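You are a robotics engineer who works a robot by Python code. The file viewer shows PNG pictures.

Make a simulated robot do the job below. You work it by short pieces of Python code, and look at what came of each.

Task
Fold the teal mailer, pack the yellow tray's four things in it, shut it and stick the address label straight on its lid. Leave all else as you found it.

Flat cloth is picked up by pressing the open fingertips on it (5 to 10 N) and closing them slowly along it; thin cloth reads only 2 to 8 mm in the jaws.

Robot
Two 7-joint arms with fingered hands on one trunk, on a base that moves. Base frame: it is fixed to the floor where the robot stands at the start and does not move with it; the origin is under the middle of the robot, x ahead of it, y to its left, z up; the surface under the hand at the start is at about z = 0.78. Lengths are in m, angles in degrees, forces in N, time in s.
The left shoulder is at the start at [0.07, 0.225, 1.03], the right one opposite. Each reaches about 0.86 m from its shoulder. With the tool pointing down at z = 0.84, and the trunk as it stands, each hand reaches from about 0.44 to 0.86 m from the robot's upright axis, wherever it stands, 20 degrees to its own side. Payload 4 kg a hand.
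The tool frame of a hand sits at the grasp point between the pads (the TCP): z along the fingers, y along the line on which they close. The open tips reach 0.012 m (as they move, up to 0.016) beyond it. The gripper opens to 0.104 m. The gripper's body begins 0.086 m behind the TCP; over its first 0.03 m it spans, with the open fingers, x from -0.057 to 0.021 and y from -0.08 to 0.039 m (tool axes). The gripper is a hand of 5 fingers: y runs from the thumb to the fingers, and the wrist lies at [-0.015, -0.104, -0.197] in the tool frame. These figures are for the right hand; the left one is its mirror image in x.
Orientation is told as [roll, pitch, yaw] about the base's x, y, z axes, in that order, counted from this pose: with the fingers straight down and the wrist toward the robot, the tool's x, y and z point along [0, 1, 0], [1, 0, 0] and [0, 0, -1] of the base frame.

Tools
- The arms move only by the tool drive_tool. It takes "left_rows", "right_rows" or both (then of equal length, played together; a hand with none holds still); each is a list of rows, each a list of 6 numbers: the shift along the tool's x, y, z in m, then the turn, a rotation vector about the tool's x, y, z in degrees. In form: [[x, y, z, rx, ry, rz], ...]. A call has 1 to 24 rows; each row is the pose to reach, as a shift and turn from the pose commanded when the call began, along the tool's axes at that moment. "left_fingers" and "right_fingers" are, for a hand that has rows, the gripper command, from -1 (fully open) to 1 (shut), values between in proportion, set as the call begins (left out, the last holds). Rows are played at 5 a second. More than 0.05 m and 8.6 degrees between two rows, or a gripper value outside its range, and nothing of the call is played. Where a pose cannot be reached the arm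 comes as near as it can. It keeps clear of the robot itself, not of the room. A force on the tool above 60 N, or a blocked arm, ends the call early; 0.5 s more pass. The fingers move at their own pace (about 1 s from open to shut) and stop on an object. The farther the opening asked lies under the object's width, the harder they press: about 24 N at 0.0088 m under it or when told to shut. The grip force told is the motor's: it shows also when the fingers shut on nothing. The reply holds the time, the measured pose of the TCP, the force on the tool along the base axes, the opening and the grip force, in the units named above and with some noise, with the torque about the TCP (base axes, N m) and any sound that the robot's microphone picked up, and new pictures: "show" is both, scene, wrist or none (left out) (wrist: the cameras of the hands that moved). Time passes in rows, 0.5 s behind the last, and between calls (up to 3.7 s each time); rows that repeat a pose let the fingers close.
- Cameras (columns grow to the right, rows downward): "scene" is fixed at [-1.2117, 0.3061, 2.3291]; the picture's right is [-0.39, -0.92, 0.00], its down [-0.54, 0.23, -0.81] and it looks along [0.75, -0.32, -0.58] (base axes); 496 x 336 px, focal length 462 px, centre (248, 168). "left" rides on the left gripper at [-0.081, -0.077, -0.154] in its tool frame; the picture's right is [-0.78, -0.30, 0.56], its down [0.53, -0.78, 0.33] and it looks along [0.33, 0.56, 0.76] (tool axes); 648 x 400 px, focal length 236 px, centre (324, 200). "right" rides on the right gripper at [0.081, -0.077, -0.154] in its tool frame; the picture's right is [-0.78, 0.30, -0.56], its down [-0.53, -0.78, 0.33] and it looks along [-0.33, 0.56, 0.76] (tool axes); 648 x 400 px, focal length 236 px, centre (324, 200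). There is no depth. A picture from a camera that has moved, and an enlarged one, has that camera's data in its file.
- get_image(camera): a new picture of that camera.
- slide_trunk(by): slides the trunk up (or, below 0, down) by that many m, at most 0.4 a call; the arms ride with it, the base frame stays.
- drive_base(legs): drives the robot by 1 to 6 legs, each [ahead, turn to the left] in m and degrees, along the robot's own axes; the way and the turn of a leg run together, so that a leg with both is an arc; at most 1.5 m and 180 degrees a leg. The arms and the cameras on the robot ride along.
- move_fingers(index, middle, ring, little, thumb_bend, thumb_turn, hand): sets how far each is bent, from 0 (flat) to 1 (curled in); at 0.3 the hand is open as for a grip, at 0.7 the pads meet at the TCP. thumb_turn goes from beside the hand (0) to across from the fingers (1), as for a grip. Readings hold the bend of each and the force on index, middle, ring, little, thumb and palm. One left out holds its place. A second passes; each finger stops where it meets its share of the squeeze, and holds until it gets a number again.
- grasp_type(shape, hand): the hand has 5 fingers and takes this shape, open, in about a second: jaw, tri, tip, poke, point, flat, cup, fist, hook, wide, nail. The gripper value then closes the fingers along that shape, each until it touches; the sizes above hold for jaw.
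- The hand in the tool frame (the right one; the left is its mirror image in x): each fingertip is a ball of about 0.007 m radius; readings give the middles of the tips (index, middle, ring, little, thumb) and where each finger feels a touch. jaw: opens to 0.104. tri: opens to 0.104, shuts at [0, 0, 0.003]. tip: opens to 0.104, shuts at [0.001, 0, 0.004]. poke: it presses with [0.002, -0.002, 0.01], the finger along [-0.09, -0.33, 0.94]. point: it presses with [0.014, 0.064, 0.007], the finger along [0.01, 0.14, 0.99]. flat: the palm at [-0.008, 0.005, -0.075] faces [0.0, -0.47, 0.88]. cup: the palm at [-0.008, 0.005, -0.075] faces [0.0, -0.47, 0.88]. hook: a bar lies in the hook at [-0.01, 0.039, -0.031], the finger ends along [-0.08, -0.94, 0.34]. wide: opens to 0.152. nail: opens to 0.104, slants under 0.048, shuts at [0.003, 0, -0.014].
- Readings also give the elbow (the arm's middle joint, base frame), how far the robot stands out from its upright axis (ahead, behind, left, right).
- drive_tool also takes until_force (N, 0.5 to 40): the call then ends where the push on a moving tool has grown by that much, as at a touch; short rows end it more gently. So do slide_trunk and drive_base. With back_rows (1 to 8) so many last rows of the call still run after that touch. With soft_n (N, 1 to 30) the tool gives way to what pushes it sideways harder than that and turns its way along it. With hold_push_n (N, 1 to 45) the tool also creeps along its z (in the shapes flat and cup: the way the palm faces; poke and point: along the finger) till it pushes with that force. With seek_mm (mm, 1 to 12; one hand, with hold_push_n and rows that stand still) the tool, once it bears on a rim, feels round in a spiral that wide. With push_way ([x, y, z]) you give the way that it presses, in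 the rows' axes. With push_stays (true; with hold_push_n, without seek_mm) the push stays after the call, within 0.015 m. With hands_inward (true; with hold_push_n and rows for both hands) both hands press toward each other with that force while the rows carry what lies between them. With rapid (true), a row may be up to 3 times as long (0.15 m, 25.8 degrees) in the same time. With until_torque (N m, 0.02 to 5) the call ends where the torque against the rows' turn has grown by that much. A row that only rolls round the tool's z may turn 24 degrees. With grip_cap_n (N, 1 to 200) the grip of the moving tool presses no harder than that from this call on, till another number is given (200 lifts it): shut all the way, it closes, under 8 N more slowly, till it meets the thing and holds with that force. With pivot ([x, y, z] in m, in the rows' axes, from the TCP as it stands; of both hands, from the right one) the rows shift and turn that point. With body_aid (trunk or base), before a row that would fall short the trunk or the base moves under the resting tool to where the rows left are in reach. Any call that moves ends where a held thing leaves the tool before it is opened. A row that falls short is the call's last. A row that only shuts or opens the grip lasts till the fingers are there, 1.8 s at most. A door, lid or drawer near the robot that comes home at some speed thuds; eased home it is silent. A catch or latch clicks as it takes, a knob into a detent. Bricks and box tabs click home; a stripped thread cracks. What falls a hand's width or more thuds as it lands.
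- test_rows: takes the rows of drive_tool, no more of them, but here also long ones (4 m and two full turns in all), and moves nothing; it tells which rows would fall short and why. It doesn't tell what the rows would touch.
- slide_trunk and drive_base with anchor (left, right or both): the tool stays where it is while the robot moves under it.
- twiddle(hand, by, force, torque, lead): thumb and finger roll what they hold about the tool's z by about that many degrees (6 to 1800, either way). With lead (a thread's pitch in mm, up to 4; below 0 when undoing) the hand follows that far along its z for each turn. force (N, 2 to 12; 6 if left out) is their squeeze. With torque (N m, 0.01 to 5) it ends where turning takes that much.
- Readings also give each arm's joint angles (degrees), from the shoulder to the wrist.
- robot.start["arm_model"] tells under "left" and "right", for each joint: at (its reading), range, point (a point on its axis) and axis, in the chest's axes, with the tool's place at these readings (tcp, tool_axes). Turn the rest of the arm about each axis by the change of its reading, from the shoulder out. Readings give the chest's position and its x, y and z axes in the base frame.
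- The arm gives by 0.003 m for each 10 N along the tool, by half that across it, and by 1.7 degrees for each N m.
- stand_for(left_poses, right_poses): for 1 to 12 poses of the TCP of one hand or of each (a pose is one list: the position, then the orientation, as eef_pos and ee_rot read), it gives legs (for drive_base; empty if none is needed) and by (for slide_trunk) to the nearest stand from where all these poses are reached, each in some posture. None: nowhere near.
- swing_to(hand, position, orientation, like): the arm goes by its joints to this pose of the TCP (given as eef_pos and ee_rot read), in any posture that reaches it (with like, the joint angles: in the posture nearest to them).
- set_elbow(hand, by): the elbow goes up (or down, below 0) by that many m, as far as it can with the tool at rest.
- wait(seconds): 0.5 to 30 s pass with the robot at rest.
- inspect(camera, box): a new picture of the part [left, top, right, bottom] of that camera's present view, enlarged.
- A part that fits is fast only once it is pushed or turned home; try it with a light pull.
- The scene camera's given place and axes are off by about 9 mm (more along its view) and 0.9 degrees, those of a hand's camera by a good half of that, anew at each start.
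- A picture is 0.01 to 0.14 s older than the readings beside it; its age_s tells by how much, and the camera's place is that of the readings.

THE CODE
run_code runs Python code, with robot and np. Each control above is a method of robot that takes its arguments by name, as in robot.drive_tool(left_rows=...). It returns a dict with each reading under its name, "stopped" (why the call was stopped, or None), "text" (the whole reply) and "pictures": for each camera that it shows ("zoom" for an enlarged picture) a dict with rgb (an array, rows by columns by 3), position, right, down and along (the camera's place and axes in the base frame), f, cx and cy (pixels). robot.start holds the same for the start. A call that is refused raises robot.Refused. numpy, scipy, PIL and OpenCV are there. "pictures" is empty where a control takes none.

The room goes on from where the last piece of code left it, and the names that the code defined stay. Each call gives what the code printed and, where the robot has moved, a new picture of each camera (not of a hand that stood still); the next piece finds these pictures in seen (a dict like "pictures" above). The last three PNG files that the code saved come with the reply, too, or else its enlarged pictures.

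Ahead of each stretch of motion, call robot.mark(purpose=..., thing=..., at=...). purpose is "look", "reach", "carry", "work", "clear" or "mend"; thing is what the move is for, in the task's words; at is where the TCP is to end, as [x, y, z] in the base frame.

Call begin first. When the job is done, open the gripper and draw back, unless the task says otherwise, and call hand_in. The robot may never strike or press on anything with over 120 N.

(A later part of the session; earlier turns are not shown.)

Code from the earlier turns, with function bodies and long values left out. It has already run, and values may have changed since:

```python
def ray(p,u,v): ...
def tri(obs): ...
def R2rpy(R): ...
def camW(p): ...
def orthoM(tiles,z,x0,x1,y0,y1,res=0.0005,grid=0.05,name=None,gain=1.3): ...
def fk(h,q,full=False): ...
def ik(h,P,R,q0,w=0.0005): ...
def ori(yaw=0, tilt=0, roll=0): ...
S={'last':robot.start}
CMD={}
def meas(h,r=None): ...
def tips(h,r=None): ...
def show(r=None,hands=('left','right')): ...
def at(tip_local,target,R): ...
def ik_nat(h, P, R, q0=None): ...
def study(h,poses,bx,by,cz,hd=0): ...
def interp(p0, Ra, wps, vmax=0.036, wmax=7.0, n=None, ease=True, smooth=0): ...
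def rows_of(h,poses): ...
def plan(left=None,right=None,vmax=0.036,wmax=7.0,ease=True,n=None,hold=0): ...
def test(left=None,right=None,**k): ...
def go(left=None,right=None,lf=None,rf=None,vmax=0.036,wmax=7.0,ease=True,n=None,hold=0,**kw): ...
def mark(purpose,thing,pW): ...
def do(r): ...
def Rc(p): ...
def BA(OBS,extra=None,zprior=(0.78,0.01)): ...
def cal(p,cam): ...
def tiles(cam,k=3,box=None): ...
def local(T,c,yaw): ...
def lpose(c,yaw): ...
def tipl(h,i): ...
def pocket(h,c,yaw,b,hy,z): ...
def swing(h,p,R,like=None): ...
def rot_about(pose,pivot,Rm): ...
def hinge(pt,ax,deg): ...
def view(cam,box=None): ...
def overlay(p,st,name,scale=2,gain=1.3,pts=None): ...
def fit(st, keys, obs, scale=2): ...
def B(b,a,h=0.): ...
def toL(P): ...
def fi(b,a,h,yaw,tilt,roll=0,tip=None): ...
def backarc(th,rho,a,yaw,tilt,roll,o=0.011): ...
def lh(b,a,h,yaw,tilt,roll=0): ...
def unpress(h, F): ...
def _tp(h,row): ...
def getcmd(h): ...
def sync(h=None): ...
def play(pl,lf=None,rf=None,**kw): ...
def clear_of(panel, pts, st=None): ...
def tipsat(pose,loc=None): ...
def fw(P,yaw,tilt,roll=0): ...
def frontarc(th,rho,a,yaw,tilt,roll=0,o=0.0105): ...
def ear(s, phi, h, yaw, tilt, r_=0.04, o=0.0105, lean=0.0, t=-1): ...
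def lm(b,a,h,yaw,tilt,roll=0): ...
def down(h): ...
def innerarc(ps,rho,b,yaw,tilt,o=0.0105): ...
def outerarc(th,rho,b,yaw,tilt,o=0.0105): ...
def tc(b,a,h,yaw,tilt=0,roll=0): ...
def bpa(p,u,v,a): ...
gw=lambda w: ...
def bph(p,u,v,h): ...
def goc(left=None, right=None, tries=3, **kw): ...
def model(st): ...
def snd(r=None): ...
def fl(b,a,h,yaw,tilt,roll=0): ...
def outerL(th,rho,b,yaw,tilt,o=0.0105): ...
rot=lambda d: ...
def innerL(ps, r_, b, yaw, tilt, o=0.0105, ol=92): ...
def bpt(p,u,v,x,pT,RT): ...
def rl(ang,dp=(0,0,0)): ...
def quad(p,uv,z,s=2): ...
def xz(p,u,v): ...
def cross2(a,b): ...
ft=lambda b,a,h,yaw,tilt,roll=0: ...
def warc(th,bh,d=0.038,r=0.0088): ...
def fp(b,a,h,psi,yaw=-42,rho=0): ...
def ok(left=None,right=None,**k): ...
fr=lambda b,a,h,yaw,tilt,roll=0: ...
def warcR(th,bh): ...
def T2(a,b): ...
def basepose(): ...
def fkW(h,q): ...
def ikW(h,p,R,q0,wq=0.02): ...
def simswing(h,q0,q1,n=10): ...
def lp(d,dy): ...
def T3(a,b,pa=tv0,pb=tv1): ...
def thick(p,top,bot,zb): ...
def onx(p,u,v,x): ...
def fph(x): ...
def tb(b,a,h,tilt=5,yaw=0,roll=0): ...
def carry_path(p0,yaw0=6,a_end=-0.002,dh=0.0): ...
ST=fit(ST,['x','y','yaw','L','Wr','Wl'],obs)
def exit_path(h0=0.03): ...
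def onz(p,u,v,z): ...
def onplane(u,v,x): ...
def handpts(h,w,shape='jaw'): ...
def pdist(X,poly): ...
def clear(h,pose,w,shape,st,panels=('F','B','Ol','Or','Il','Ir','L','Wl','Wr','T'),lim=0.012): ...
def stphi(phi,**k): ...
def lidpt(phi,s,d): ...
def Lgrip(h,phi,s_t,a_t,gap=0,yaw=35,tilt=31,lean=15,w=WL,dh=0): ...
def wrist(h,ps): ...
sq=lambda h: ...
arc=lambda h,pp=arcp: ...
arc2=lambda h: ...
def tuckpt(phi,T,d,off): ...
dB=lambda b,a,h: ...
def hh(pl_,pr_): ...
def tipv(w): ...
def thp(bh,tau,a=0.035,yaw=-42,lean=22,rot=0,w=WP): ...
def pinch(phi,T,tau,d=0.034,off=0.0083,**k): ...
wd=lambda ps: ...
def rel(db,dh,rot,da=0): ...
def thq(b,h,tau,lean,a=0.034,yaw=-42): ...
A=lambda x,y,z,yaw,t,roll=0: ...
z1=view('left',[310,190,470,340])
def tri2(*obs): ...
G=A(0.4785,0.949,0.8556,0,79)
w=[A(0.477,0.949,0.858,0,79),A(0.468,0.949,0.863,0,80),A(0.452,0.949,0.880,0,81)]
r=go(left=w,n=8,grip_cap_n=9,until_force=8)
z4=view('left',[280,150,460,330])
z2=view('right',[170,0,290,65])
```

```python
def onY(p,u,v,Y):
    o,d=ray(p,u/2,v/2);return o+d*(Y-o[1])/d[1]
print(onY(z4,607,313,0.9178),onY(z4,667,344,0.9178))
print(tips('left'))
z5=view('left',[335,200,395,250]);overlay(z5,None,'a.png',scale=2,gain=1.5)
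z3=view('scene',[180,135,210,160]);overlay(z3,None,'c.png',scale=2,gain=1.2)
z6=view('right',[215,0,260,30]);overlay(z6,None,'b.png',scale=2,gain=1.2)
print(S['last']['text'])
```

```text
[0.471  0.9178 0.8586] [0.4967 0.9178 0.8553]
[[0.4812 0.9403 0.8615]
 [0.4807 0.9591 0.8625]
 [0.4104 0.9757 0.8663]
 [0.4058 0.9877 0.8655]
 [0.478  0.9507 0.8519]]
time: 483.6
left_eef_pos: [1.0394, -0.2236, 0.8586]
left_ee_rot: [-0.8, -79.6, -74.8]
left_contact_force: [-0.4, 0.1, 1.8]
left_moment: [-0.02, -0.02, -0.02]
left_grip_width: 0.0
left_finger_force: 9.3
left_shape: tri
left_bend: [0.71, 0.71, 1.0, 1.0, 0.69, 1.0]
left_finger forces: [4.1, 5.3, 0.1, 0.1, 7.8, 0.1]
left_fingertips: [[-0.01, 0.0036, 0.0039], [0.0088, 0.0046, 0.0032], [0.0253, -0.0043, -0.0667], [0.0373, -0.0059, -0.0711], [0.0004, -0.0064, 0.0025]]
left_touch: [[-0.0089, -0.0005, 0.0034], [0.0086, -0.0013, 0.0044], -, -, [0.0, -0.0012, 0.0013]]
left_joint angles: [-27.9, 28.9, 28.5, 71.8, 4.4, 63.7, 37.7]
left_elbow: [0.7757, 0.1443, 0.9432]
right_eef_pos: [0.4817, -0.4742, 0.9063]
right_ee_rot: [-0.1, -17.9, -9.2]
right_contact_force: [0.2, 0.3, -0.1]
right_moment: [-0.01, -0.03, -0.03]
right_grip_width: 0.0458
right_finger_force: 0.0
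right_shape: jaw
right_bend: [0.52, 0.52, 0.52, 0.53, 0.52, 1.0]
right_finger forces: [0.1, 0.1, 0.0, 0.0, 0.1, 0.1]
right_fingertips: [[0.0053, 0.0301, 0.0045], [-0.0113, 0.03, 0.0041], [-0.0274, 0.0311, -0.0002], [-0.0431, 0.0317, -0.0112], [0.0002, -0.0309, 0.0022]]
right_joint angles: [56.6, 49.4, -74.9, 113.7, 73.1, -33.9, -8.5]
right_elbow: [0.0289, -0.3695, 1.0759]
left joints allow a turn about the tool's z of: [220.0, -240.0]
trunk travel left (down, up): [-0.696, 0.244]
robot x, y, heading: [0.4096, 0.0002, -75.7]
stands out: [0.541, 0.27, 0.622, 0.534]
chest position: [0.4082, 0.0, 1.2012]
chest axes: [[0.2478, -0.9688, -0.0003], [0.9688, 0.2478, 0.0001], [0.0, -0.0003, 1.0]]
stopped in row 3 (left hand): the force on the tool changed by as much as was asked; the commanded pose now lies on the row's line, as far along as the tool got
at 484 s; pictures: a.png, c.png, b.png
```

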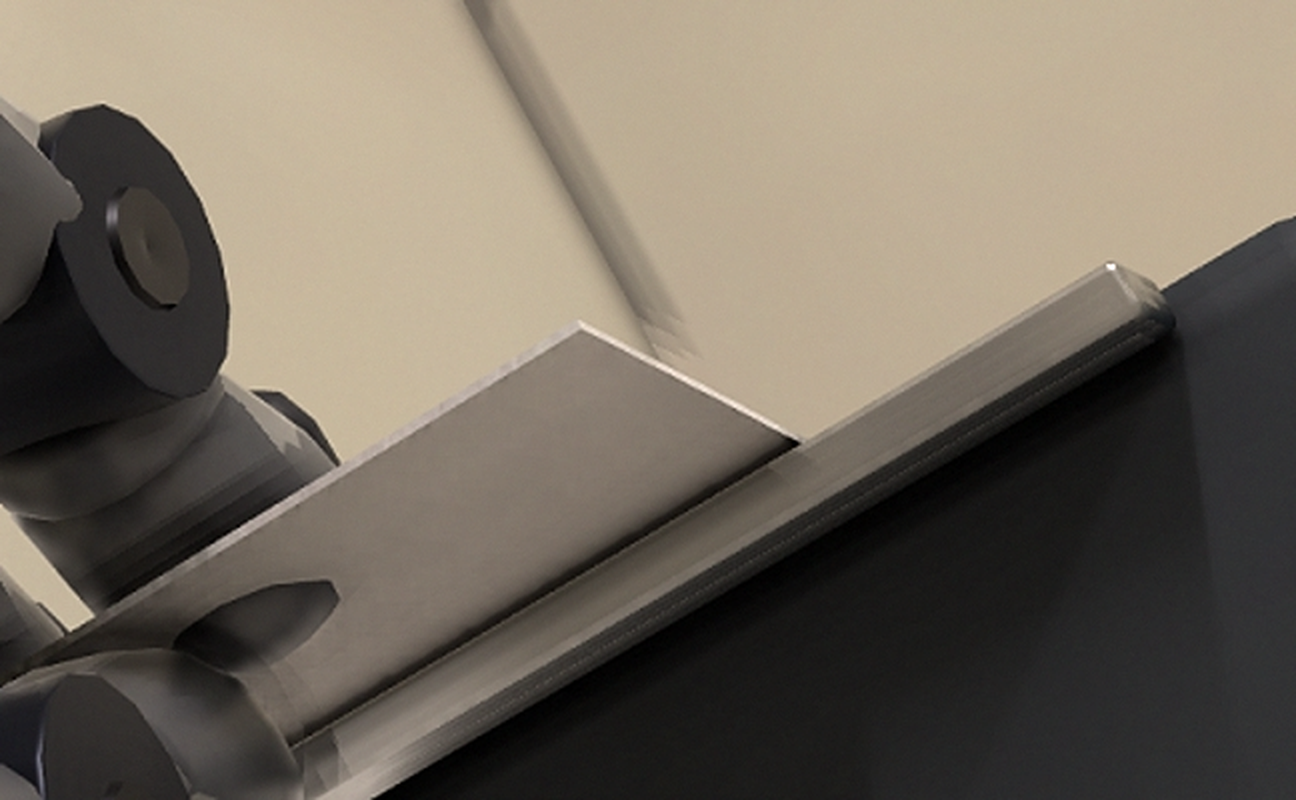

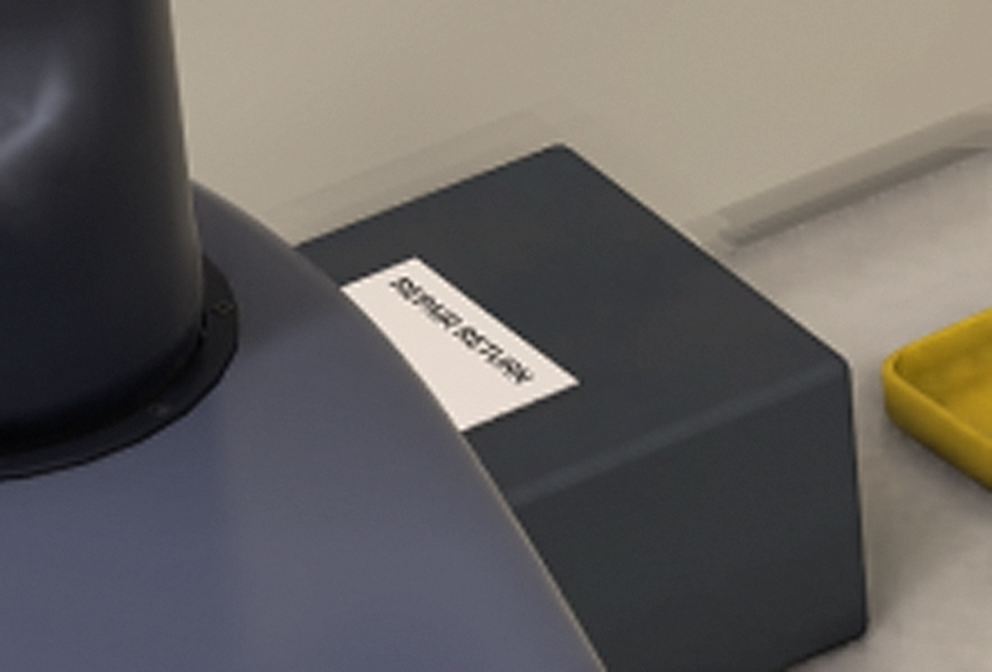

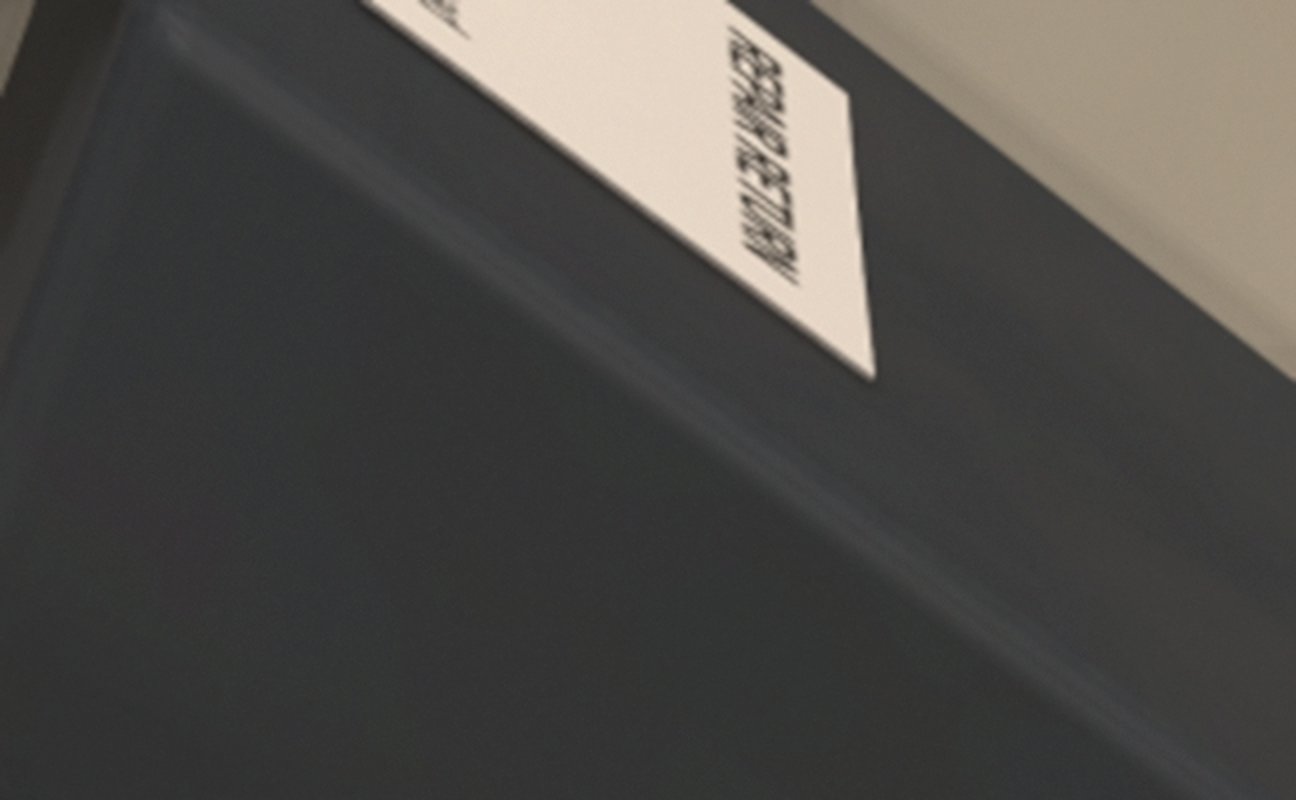

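```python
sync()
w=[A(0.478,0.950,0.863,0,77),A(0.480,0.950,0.873,0,72),A(0.483,0.950,0.886,0,68),A(0.485,0.950,0.897,0,67)]
mark('work','address label (peel it off the printer)',w[-1][0])
r=go(left=w,n=10,ease=False,until_force=6);show(r,('left',))
print(np.array(r['left_fingertips']))
z4=view('left',[280,150,480,350]);overlay(z4,None,'a.png',scale=2,gain=1.5)
z2=view('right',[170,0,290,65]);overlay(z2,None,'b.png',scale=2,gain=1.3)
```

```text
t 486.1 stopped: None | base [0.1025 0.3966] -0.2 chest z 1.2012
left p [0.4846 0.9501 0.8967] rpy [  0.4 -67.2  -0.6] F [ 0.4 -0.2 -0.1] M [-0.02 -0.01  0.02] w 0.0 gf 8.9 ff [3.2, 4.6, 0.0, 0.0, 8.0, 0.0]
    q [-40.2, 33.9, 33.3, 89.9, 4.9, 42.7, 42.2] elbow [0.0115 0.8159 0.9854]
  >> left_touch: [[-0.0088, 0.0008, 0.0026], [0.0081, -0.0007, 0.0028], -, -, [0.0007, -0.0015, 0.003]]
  >> left joints allow a turn about the tool's z of: [230.0, -220.0]
[[-0.01    0.0036  0.0039]
 [ 0.008   0.0042  0.0031]
 [ 0.0253 -0.0043 -0.0667]
 [ 0.0373 -0.0059 -0.0711]
 [ 0.0004 -0.0064  0.0025]]
at 486 s; pictures: scene, left, a.png, b.png
```

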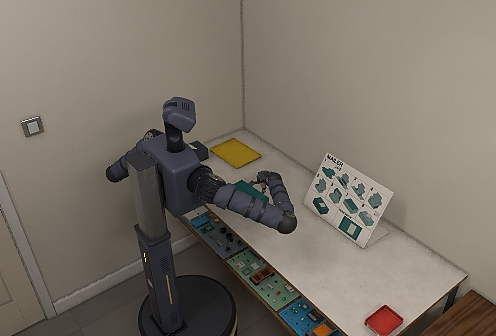

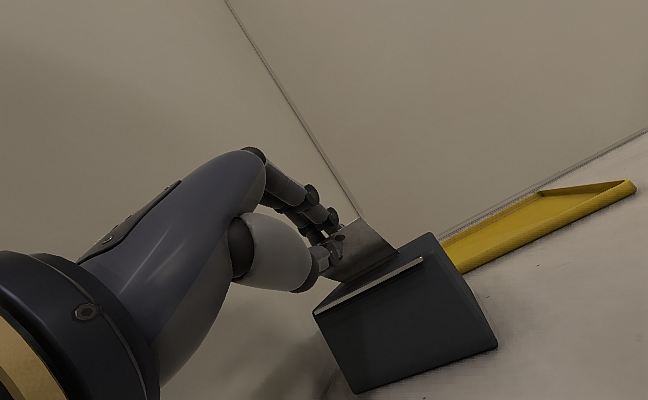

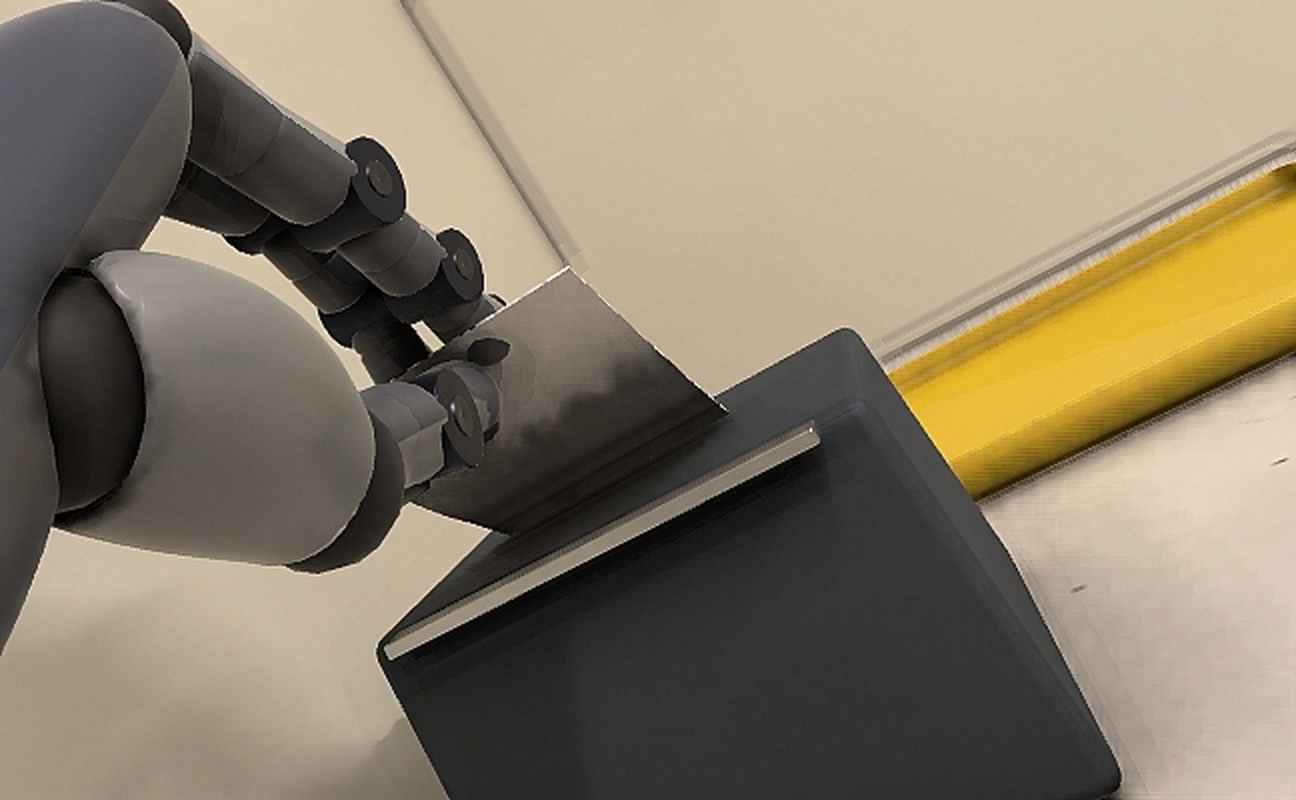

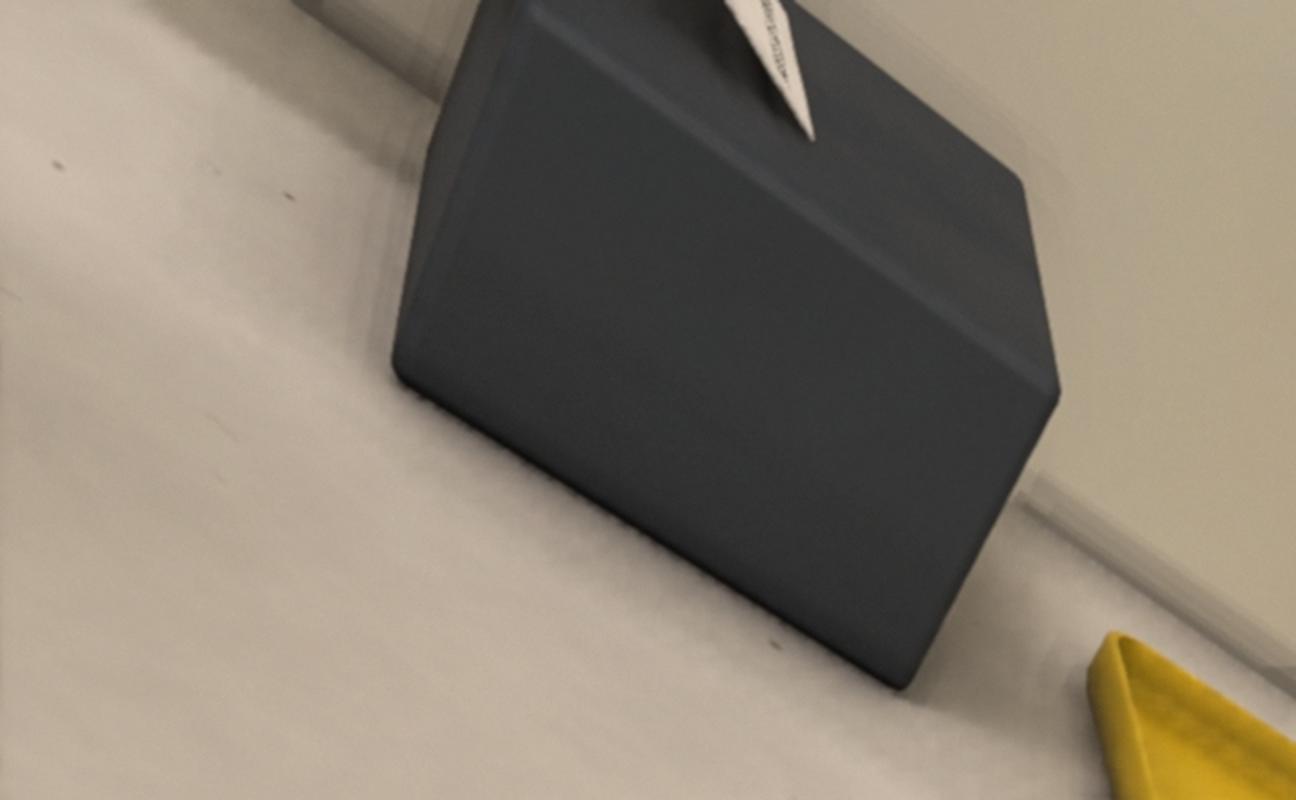

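```python
X,e=tri2((z4,730,412),(z2,813,140));print(X,e)
p,R=meas('left');print('tool',R.T@(X-p))
for u,v in [(570,265),(620,315),(665,357),(700,388),(730,412)]:
    Q=onY(z4,u,v,0.9185);print(Q,R.T@(Q-p))
print(onY(z4,512,537,0.9185+0.063))
```

```text
[0.5569 0.9235 0.855 ] [0.0, 0.0002]
tool [-0.0264 -0.0103  0.0829]
[0.4792 0.9185 0.8998] [-0.0316  0.0009 -0.0061]
[0.4914 0.9185 0.888 ] [-0.0316 -0.0053  0.0097]
[0.5049 0.9185 0.8767] [-0.0316 -0.0105  0.0265]
[0.5175 0.9185 0.8671] [-0.0316 -0.0144  0.0418]
[0.5308 0.9185 0.8584] [-0.0315 -0.0172  0.0575]
[0.5363 0.9815 0.8559]
at 486 s; pictures: none, as the robot has not moved
```

```python
sync()
HOV=tb(-0.033,-0.018,0.122,70,-3)
w1=[A(0.485,0.950,0.906,0,68),A(0.483,0.948,0.916,0,70)]
w=[A(0.478,0.90,0.924,0,72),A(0.482,0.70,0.918,1,72),tb(-0.035,0.08,0.125,70,-3),HOV]
if ok(left=w1+w,n=22):
    mark('carry','address label onto the mailer lid',B(-0.033,-0.018,0.095))
    r=go(left=w1,n=4,ease=False,until_force=5);show(r,('left',))
    if not r['stopped']:
        r=goc(left=w,n=20);show(r)
        vl=view('left');overlay(vl,stphi(-1,T=88),'a.png',scale=2,gain=1.4)
        vr=view('right',[60,60,400,380]);overlay(vr,stphi(-1,T=88),'c.png')
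```

```text
every row is in reach
t 487.3 stopped: None | base [0.1025 0.3966] -0.2 chest z 1.2012
left p [0.4829 0.9476 0.9159] rpy [  0.7 -70.1  -0.7] F [-0.2 -0.   0.3] M [-0.02 -0.01  0.03] w 0.0 gf 9.0 ff [3.3, 4.6, 0.0, 0.0, 7.9, 0.1]
    q [-40.4, 32.8, 34.9, 91.6, 5.5, 43.7, 42.1] elbow [0.0135 0.8089 0.9846]
  >> left_touch: [[-0.0087, -0.0008, 0.0033], [0.0081, -0.001, 0.0034], -, -, [-0.0003, -0.0011, 0.0031]]
  >> left joints allow a turn about the tool's z of: [230.0, -220.0]
t 492.8 stopped: None | base [0.1025 0.3966] -0.2 chest z 1.2008
left p [0.5043 0.4009 0.9036] rpy [  0.3 -70.1   1.3] F [-0.3 -0.5 -1.4] M [-0.03  0.04  0.02] w 0.0 gf 8.9 ff [3.4, 4.1, 0.0, 0.0, 6.8, 0.0]
    q [-26.7, -1.5, -39.8, 108.9, 44.7, 42.1, -68.0] elbow [0.0401 0.6007 0.8978]
right p [0.5795 0.3473 0.9063] rpy [ -0.1 -17.9  66.3] F [-0.3 -0.3  0. ] M [ 0.01  0.02 -0.02] w 0.0458 gf 0.1 ff [0.0, 0.0, 0.1, 0.0, 0.0, 0.1]
    q [56.7, 49.4, -74.9, 113.7, 73.1, -34.0, -8.5] elbow [ 0.365  -0.0645  1.0759]
  >> left_touch: [[-0.0096, -0.0012, 0.0026], [0.0079, -0.0018, 0.0033], -, -, [-0.0001, -0.0017, 0.0032]]
  >> left joints allow a turn about the tool's z of: [190.0, -20.0]
at 493 s; pictures: scene, left, a.png, c.png
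```

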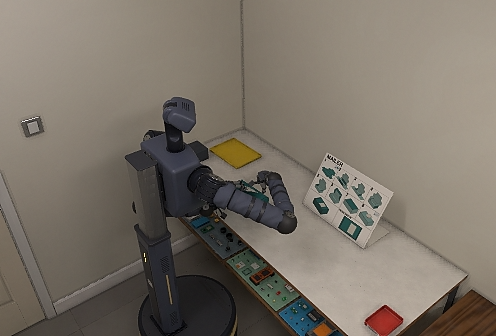

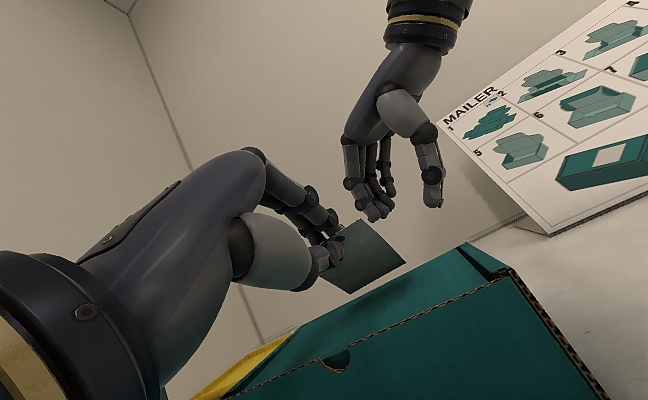

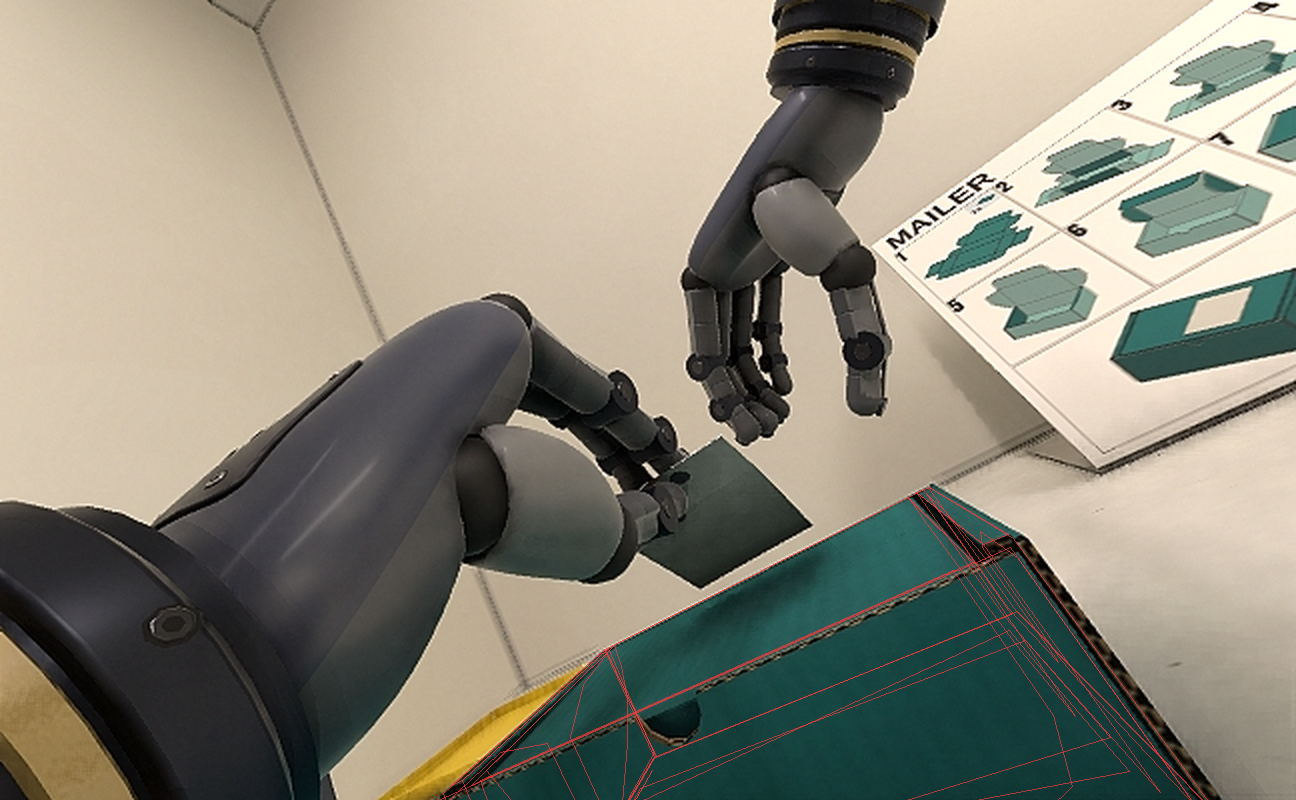

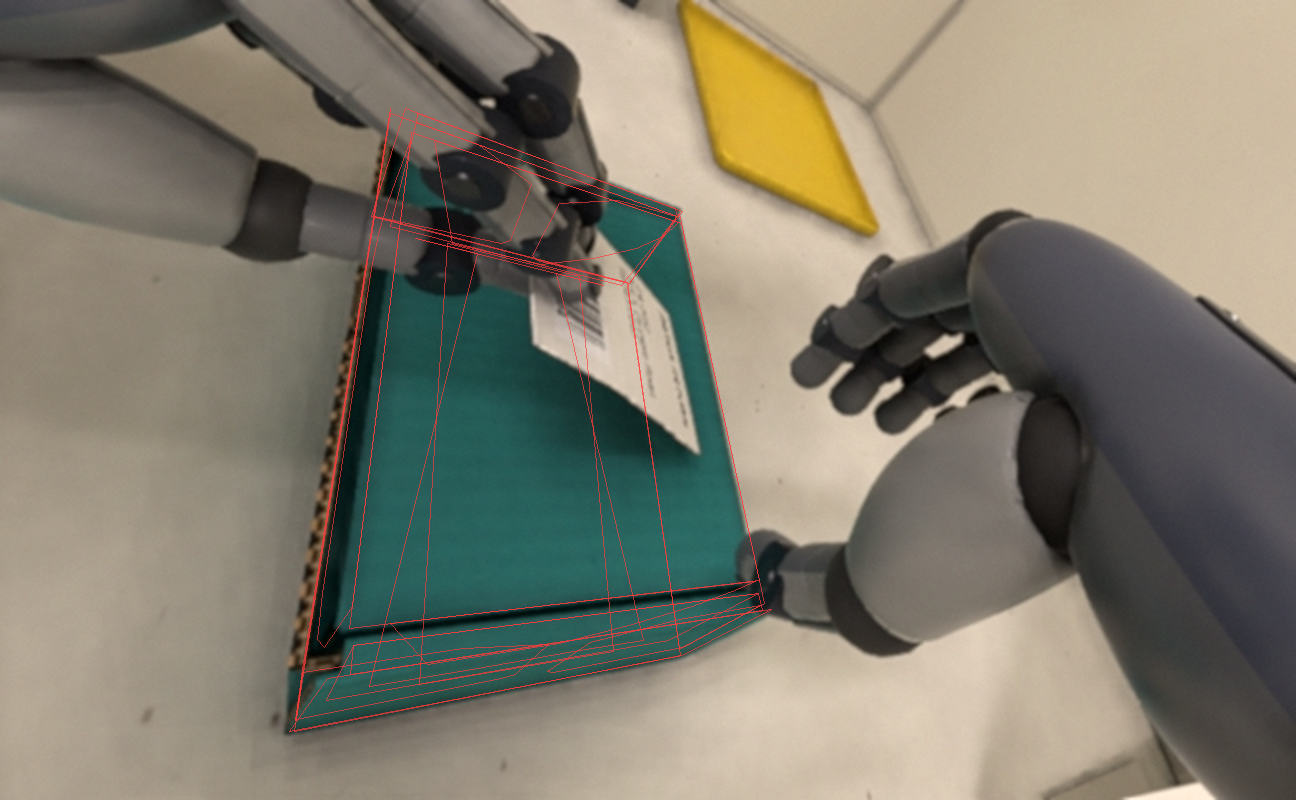

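```python
zl=view('left',[290,205,490,330]);overlay(zl,None,'a.png',scale=2,gain=1.6)
zr=view('right',[170,130,310,260]);overlay(zr,None,'b.png',scale=2,gain=1.3)
tr=tiles('right',3)
c=B(0,0,0)
orthoM(tr,0.7825+0.0627,c[0]-0.09,c[0]+0.09,c[1]-0.13,c[1]+0.13,res=0.0002,grid=0.02,name='c.png',gain=1.4)
```

```text
at 493 s; pictures: a.png, b.png, c.png
```

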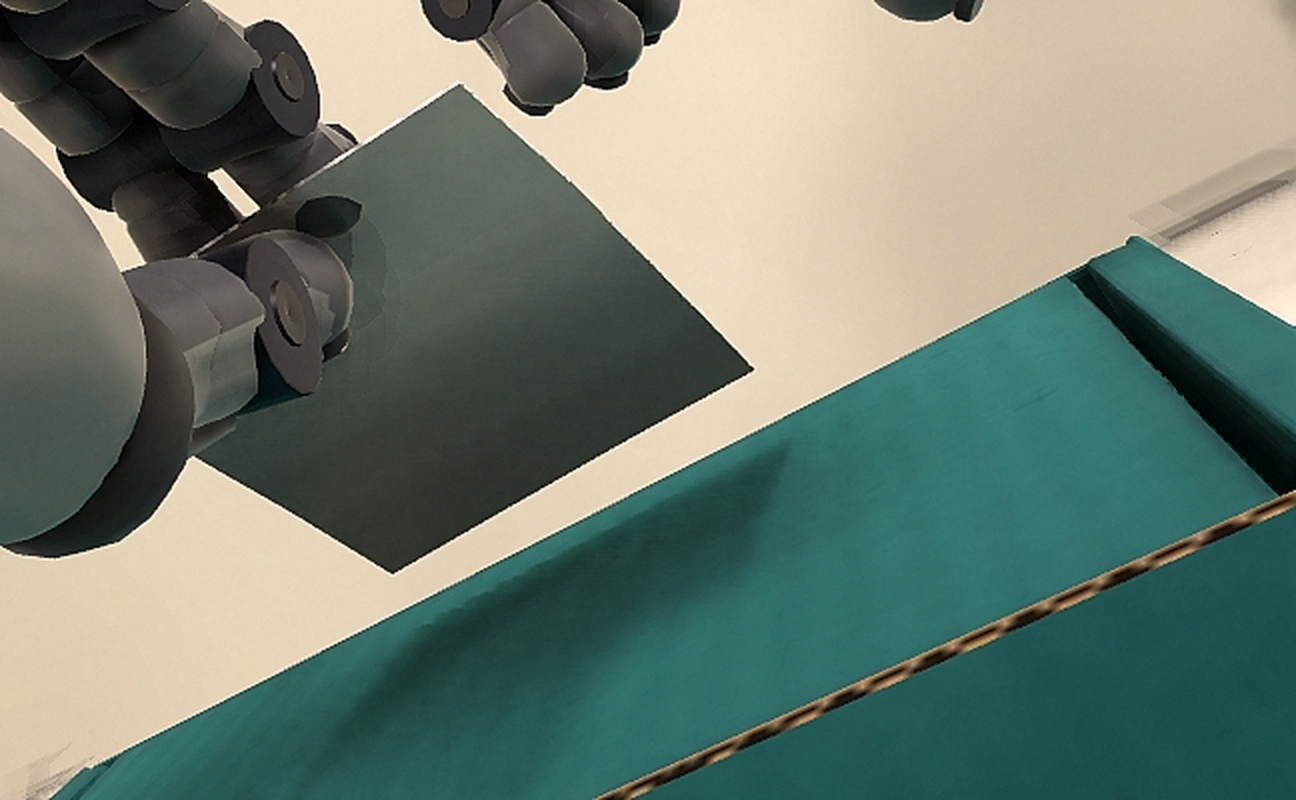

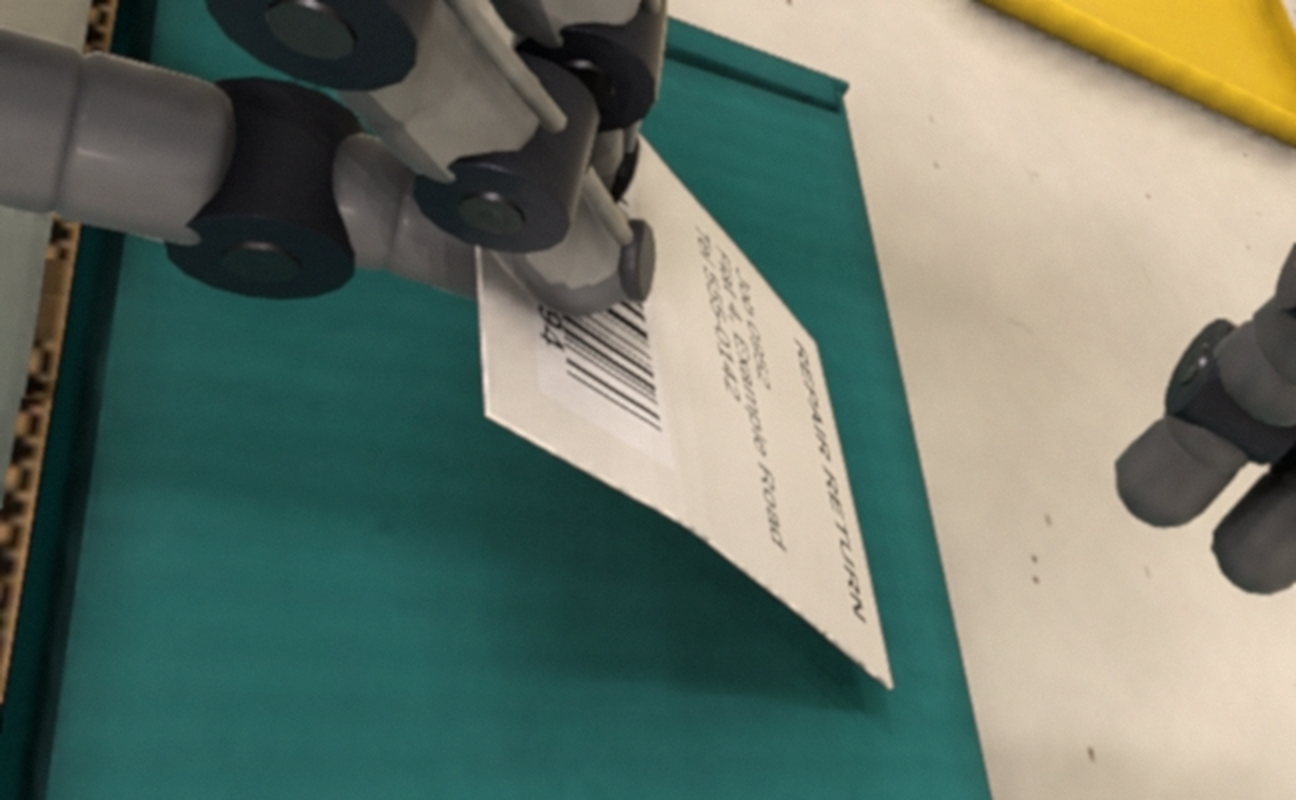

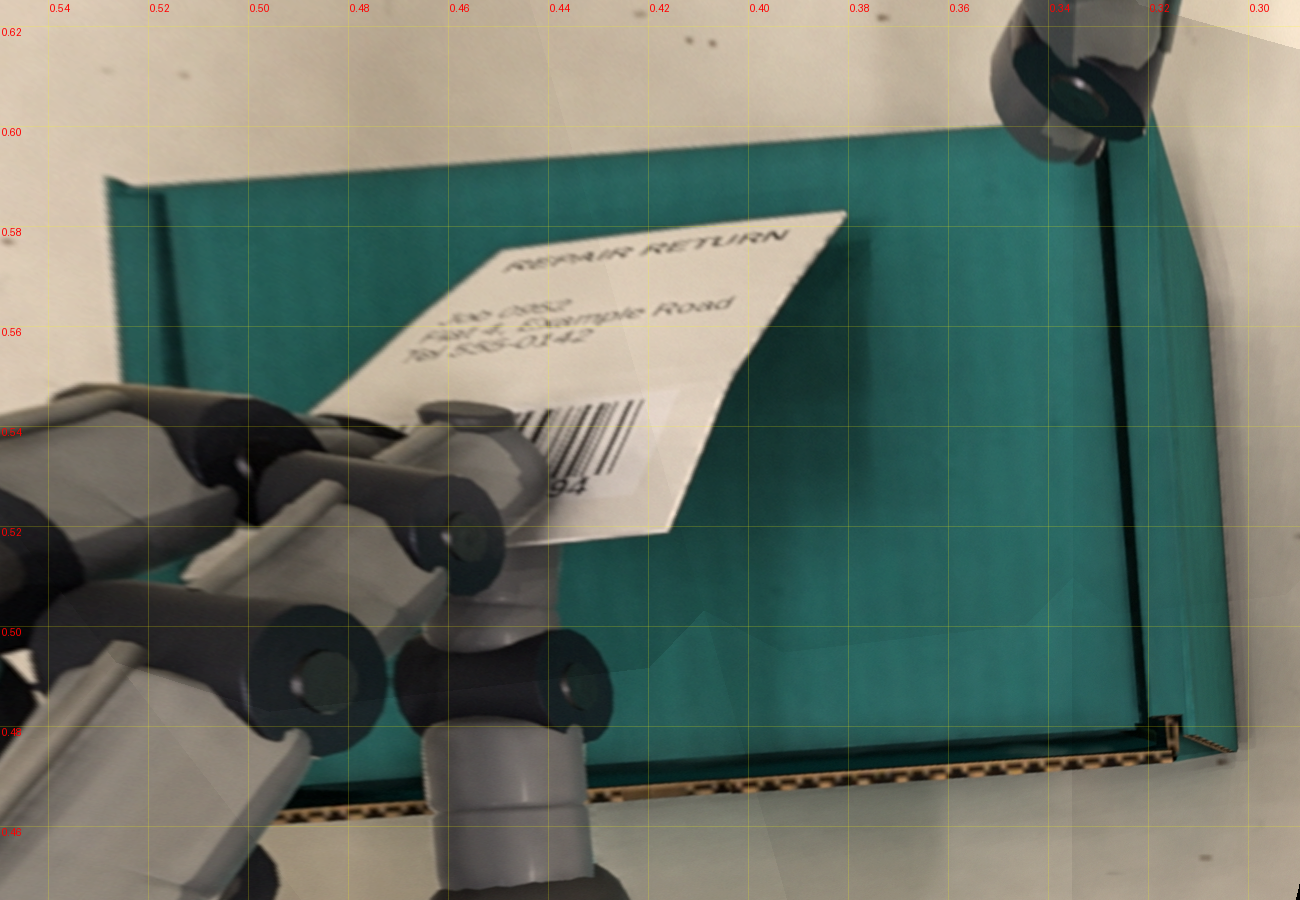

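```python
def t3(a,b):
    X,e=tri([(a[0],a[1]/2,a[2]/2),(b[0],b[1]/2,b[2]/2)]);return X,np.round(e,4)
C={}
for n,a,b in [('FR',(zl,754,369),(zr,892,689)),('FL',(zl,392,574),(zr,814,340)),('NR',(zl,461,84),(zr,487,416)),('bendR',(zl,582,189),(zr,700,534)),('wall BL',(zl,87,768),(zr,847,83))]:
    X,e=t3(a,b);C[n]=toL(X);print(n,toL(X),e)
print('width',np.linalg.norm(C['FR']-C['FL']),'seg',np.linalg.norm(C['NR']-C['bendR']),np.linalg.norm(C['FR']-C['bendR']))
d=C['FL']-C['FR'];print('far edge yaw',np.degrees(np.arctan2(-d[0],d[1])),'roll',np.degrees(np.arctan2(d[2],d[1])))
d=C['FR']-C['NR'];print('side edge yaw',np.degrees(np.arctan2(d[1],d[0])),'slope',np.degrees(np.arctan2(d[2],d[0])))
for a,b in (('NR','bendR'),('bendR','FR')):
    d=C[b]-C[a];print(a,b,np.degrees(np.arctan2(d[2],d[0])))
print('lid rear edge yaw (ortho)',np.degrees(np.arctan2(186-126,1000-135)),'front',np.degrees(np.arctan2(790-728,1140-310)),'side',np.degrees(np.arctan2(1137-1098,720-160)))
print(toL(meas('left')[0]))
```

```text
FR [ 0.0364 -0.0492  0.074 ] [0.0004 0.0004]
FL [0.035  0.0173 0.0722] [0.0009 0.0009]
NR [-0.0389 -0.0491  0.1233] [0.0005 0.0005]
bendR [-0.0099 -0.0492  0.1078] [0.0007 0.0007]
wall BL [0.062  0.103  0.0628] [0.0008 0.0008]
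width 0.06654215925392269 seg 0.03285324890032607 0.05729391510843553
far edge yaw 1.128622143999861 roll -1.5855278321209163
side edge yaw -0.05582707412281021 slope -33.247729278125114
NR bendR -28.15049401909423
bendR FR -36.16795866587156
lid rear edge yaw (ortho) 3.9679181379869037 front 4.271991710835544 side 3.983809435262507
[-0.0323 -0.0164  0.1211]
at 493 s; pictures: none, as the robot has not moved
```

```python
PP=np.array([0,-0.001,0.0032])
def lp(b,h,tilt,a=-0.0215):
    R=ori(ST['yaw']-4.2,tilt,1.3);return B(b,a,h)-R@PP,R
print(np.round(R2rpy(lp(0,0,70)[1]),1),np.round(R2rpy(CMD['left'][1]),1))
w=[lp(-0.0205,0.1125,70),lp(-0.020,0.108,70),lp(-0.0254,0.099,66),lp(-0.0279,0.0893,61),lp(-0.0279,0.0788,56)]
print(clear('left',w[-1],0.0,'tri',stphi(-1,T=88)),hh(w[0],CMD['right']))
print((w[0][1]@np.array([1,0,0])))
if ok(left=w,n=12):
    mark('carry','address label onto the mailer lid',w[-1][0])
    r=goc(left=w,n=12,until_force=3);show(r,('left',))
    zl=view('left',[290,195,490,320]);overlay(zl,None,'a.png',scale=2,gain=1.6)
    tr=tiles('right',3)
    orthoM(tr,0.7825+0.0627,c[0]-0.09,c[0]+0.09,c[1]-0.13,c[1]+0.13,res=0.0002,grid=0.02,name='c.png',gain=1.4)
```

```text
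[  3.8 -70.   -3.5] [  0.  -70.    1.3]
t0*-L:4 t1-F:6 t1-T:8 (np.float64(0.045), 'i0*', 'i0')
[-0.0017  0.9997  0.0227]
every row is in reach
t 495.9 stopped: None | base [0.1025 0.3966] -0.2 chest z 1.2011
left p [0.5067 0.3957 0.8639] rpy [  2.1 -55.8  -1.8] F [-0.1  0.7  0.4] M [-0.03  0.04  0.01] w 0.0 gf 8.9 ff [3.3, 4.4, 0.0, 0.0, 7.2, 0.1]
    q [-25.9, -0.6, -41.1, 111.6, 70.4, 37.6, -90.2] elbow [0.0431 0.6045 0.8982]
  >> left_touch: [[-0.0091, -0.001, 0.0029], [0.0082, -0.0027, 0.0026], -, -, [0.0009, -0.0021, 0.0034]]
  >> left joints allow a turn about the tool's z of: [20.0, -20.0]
at 496 s; pictures: scene, left, a.png, c.png
```

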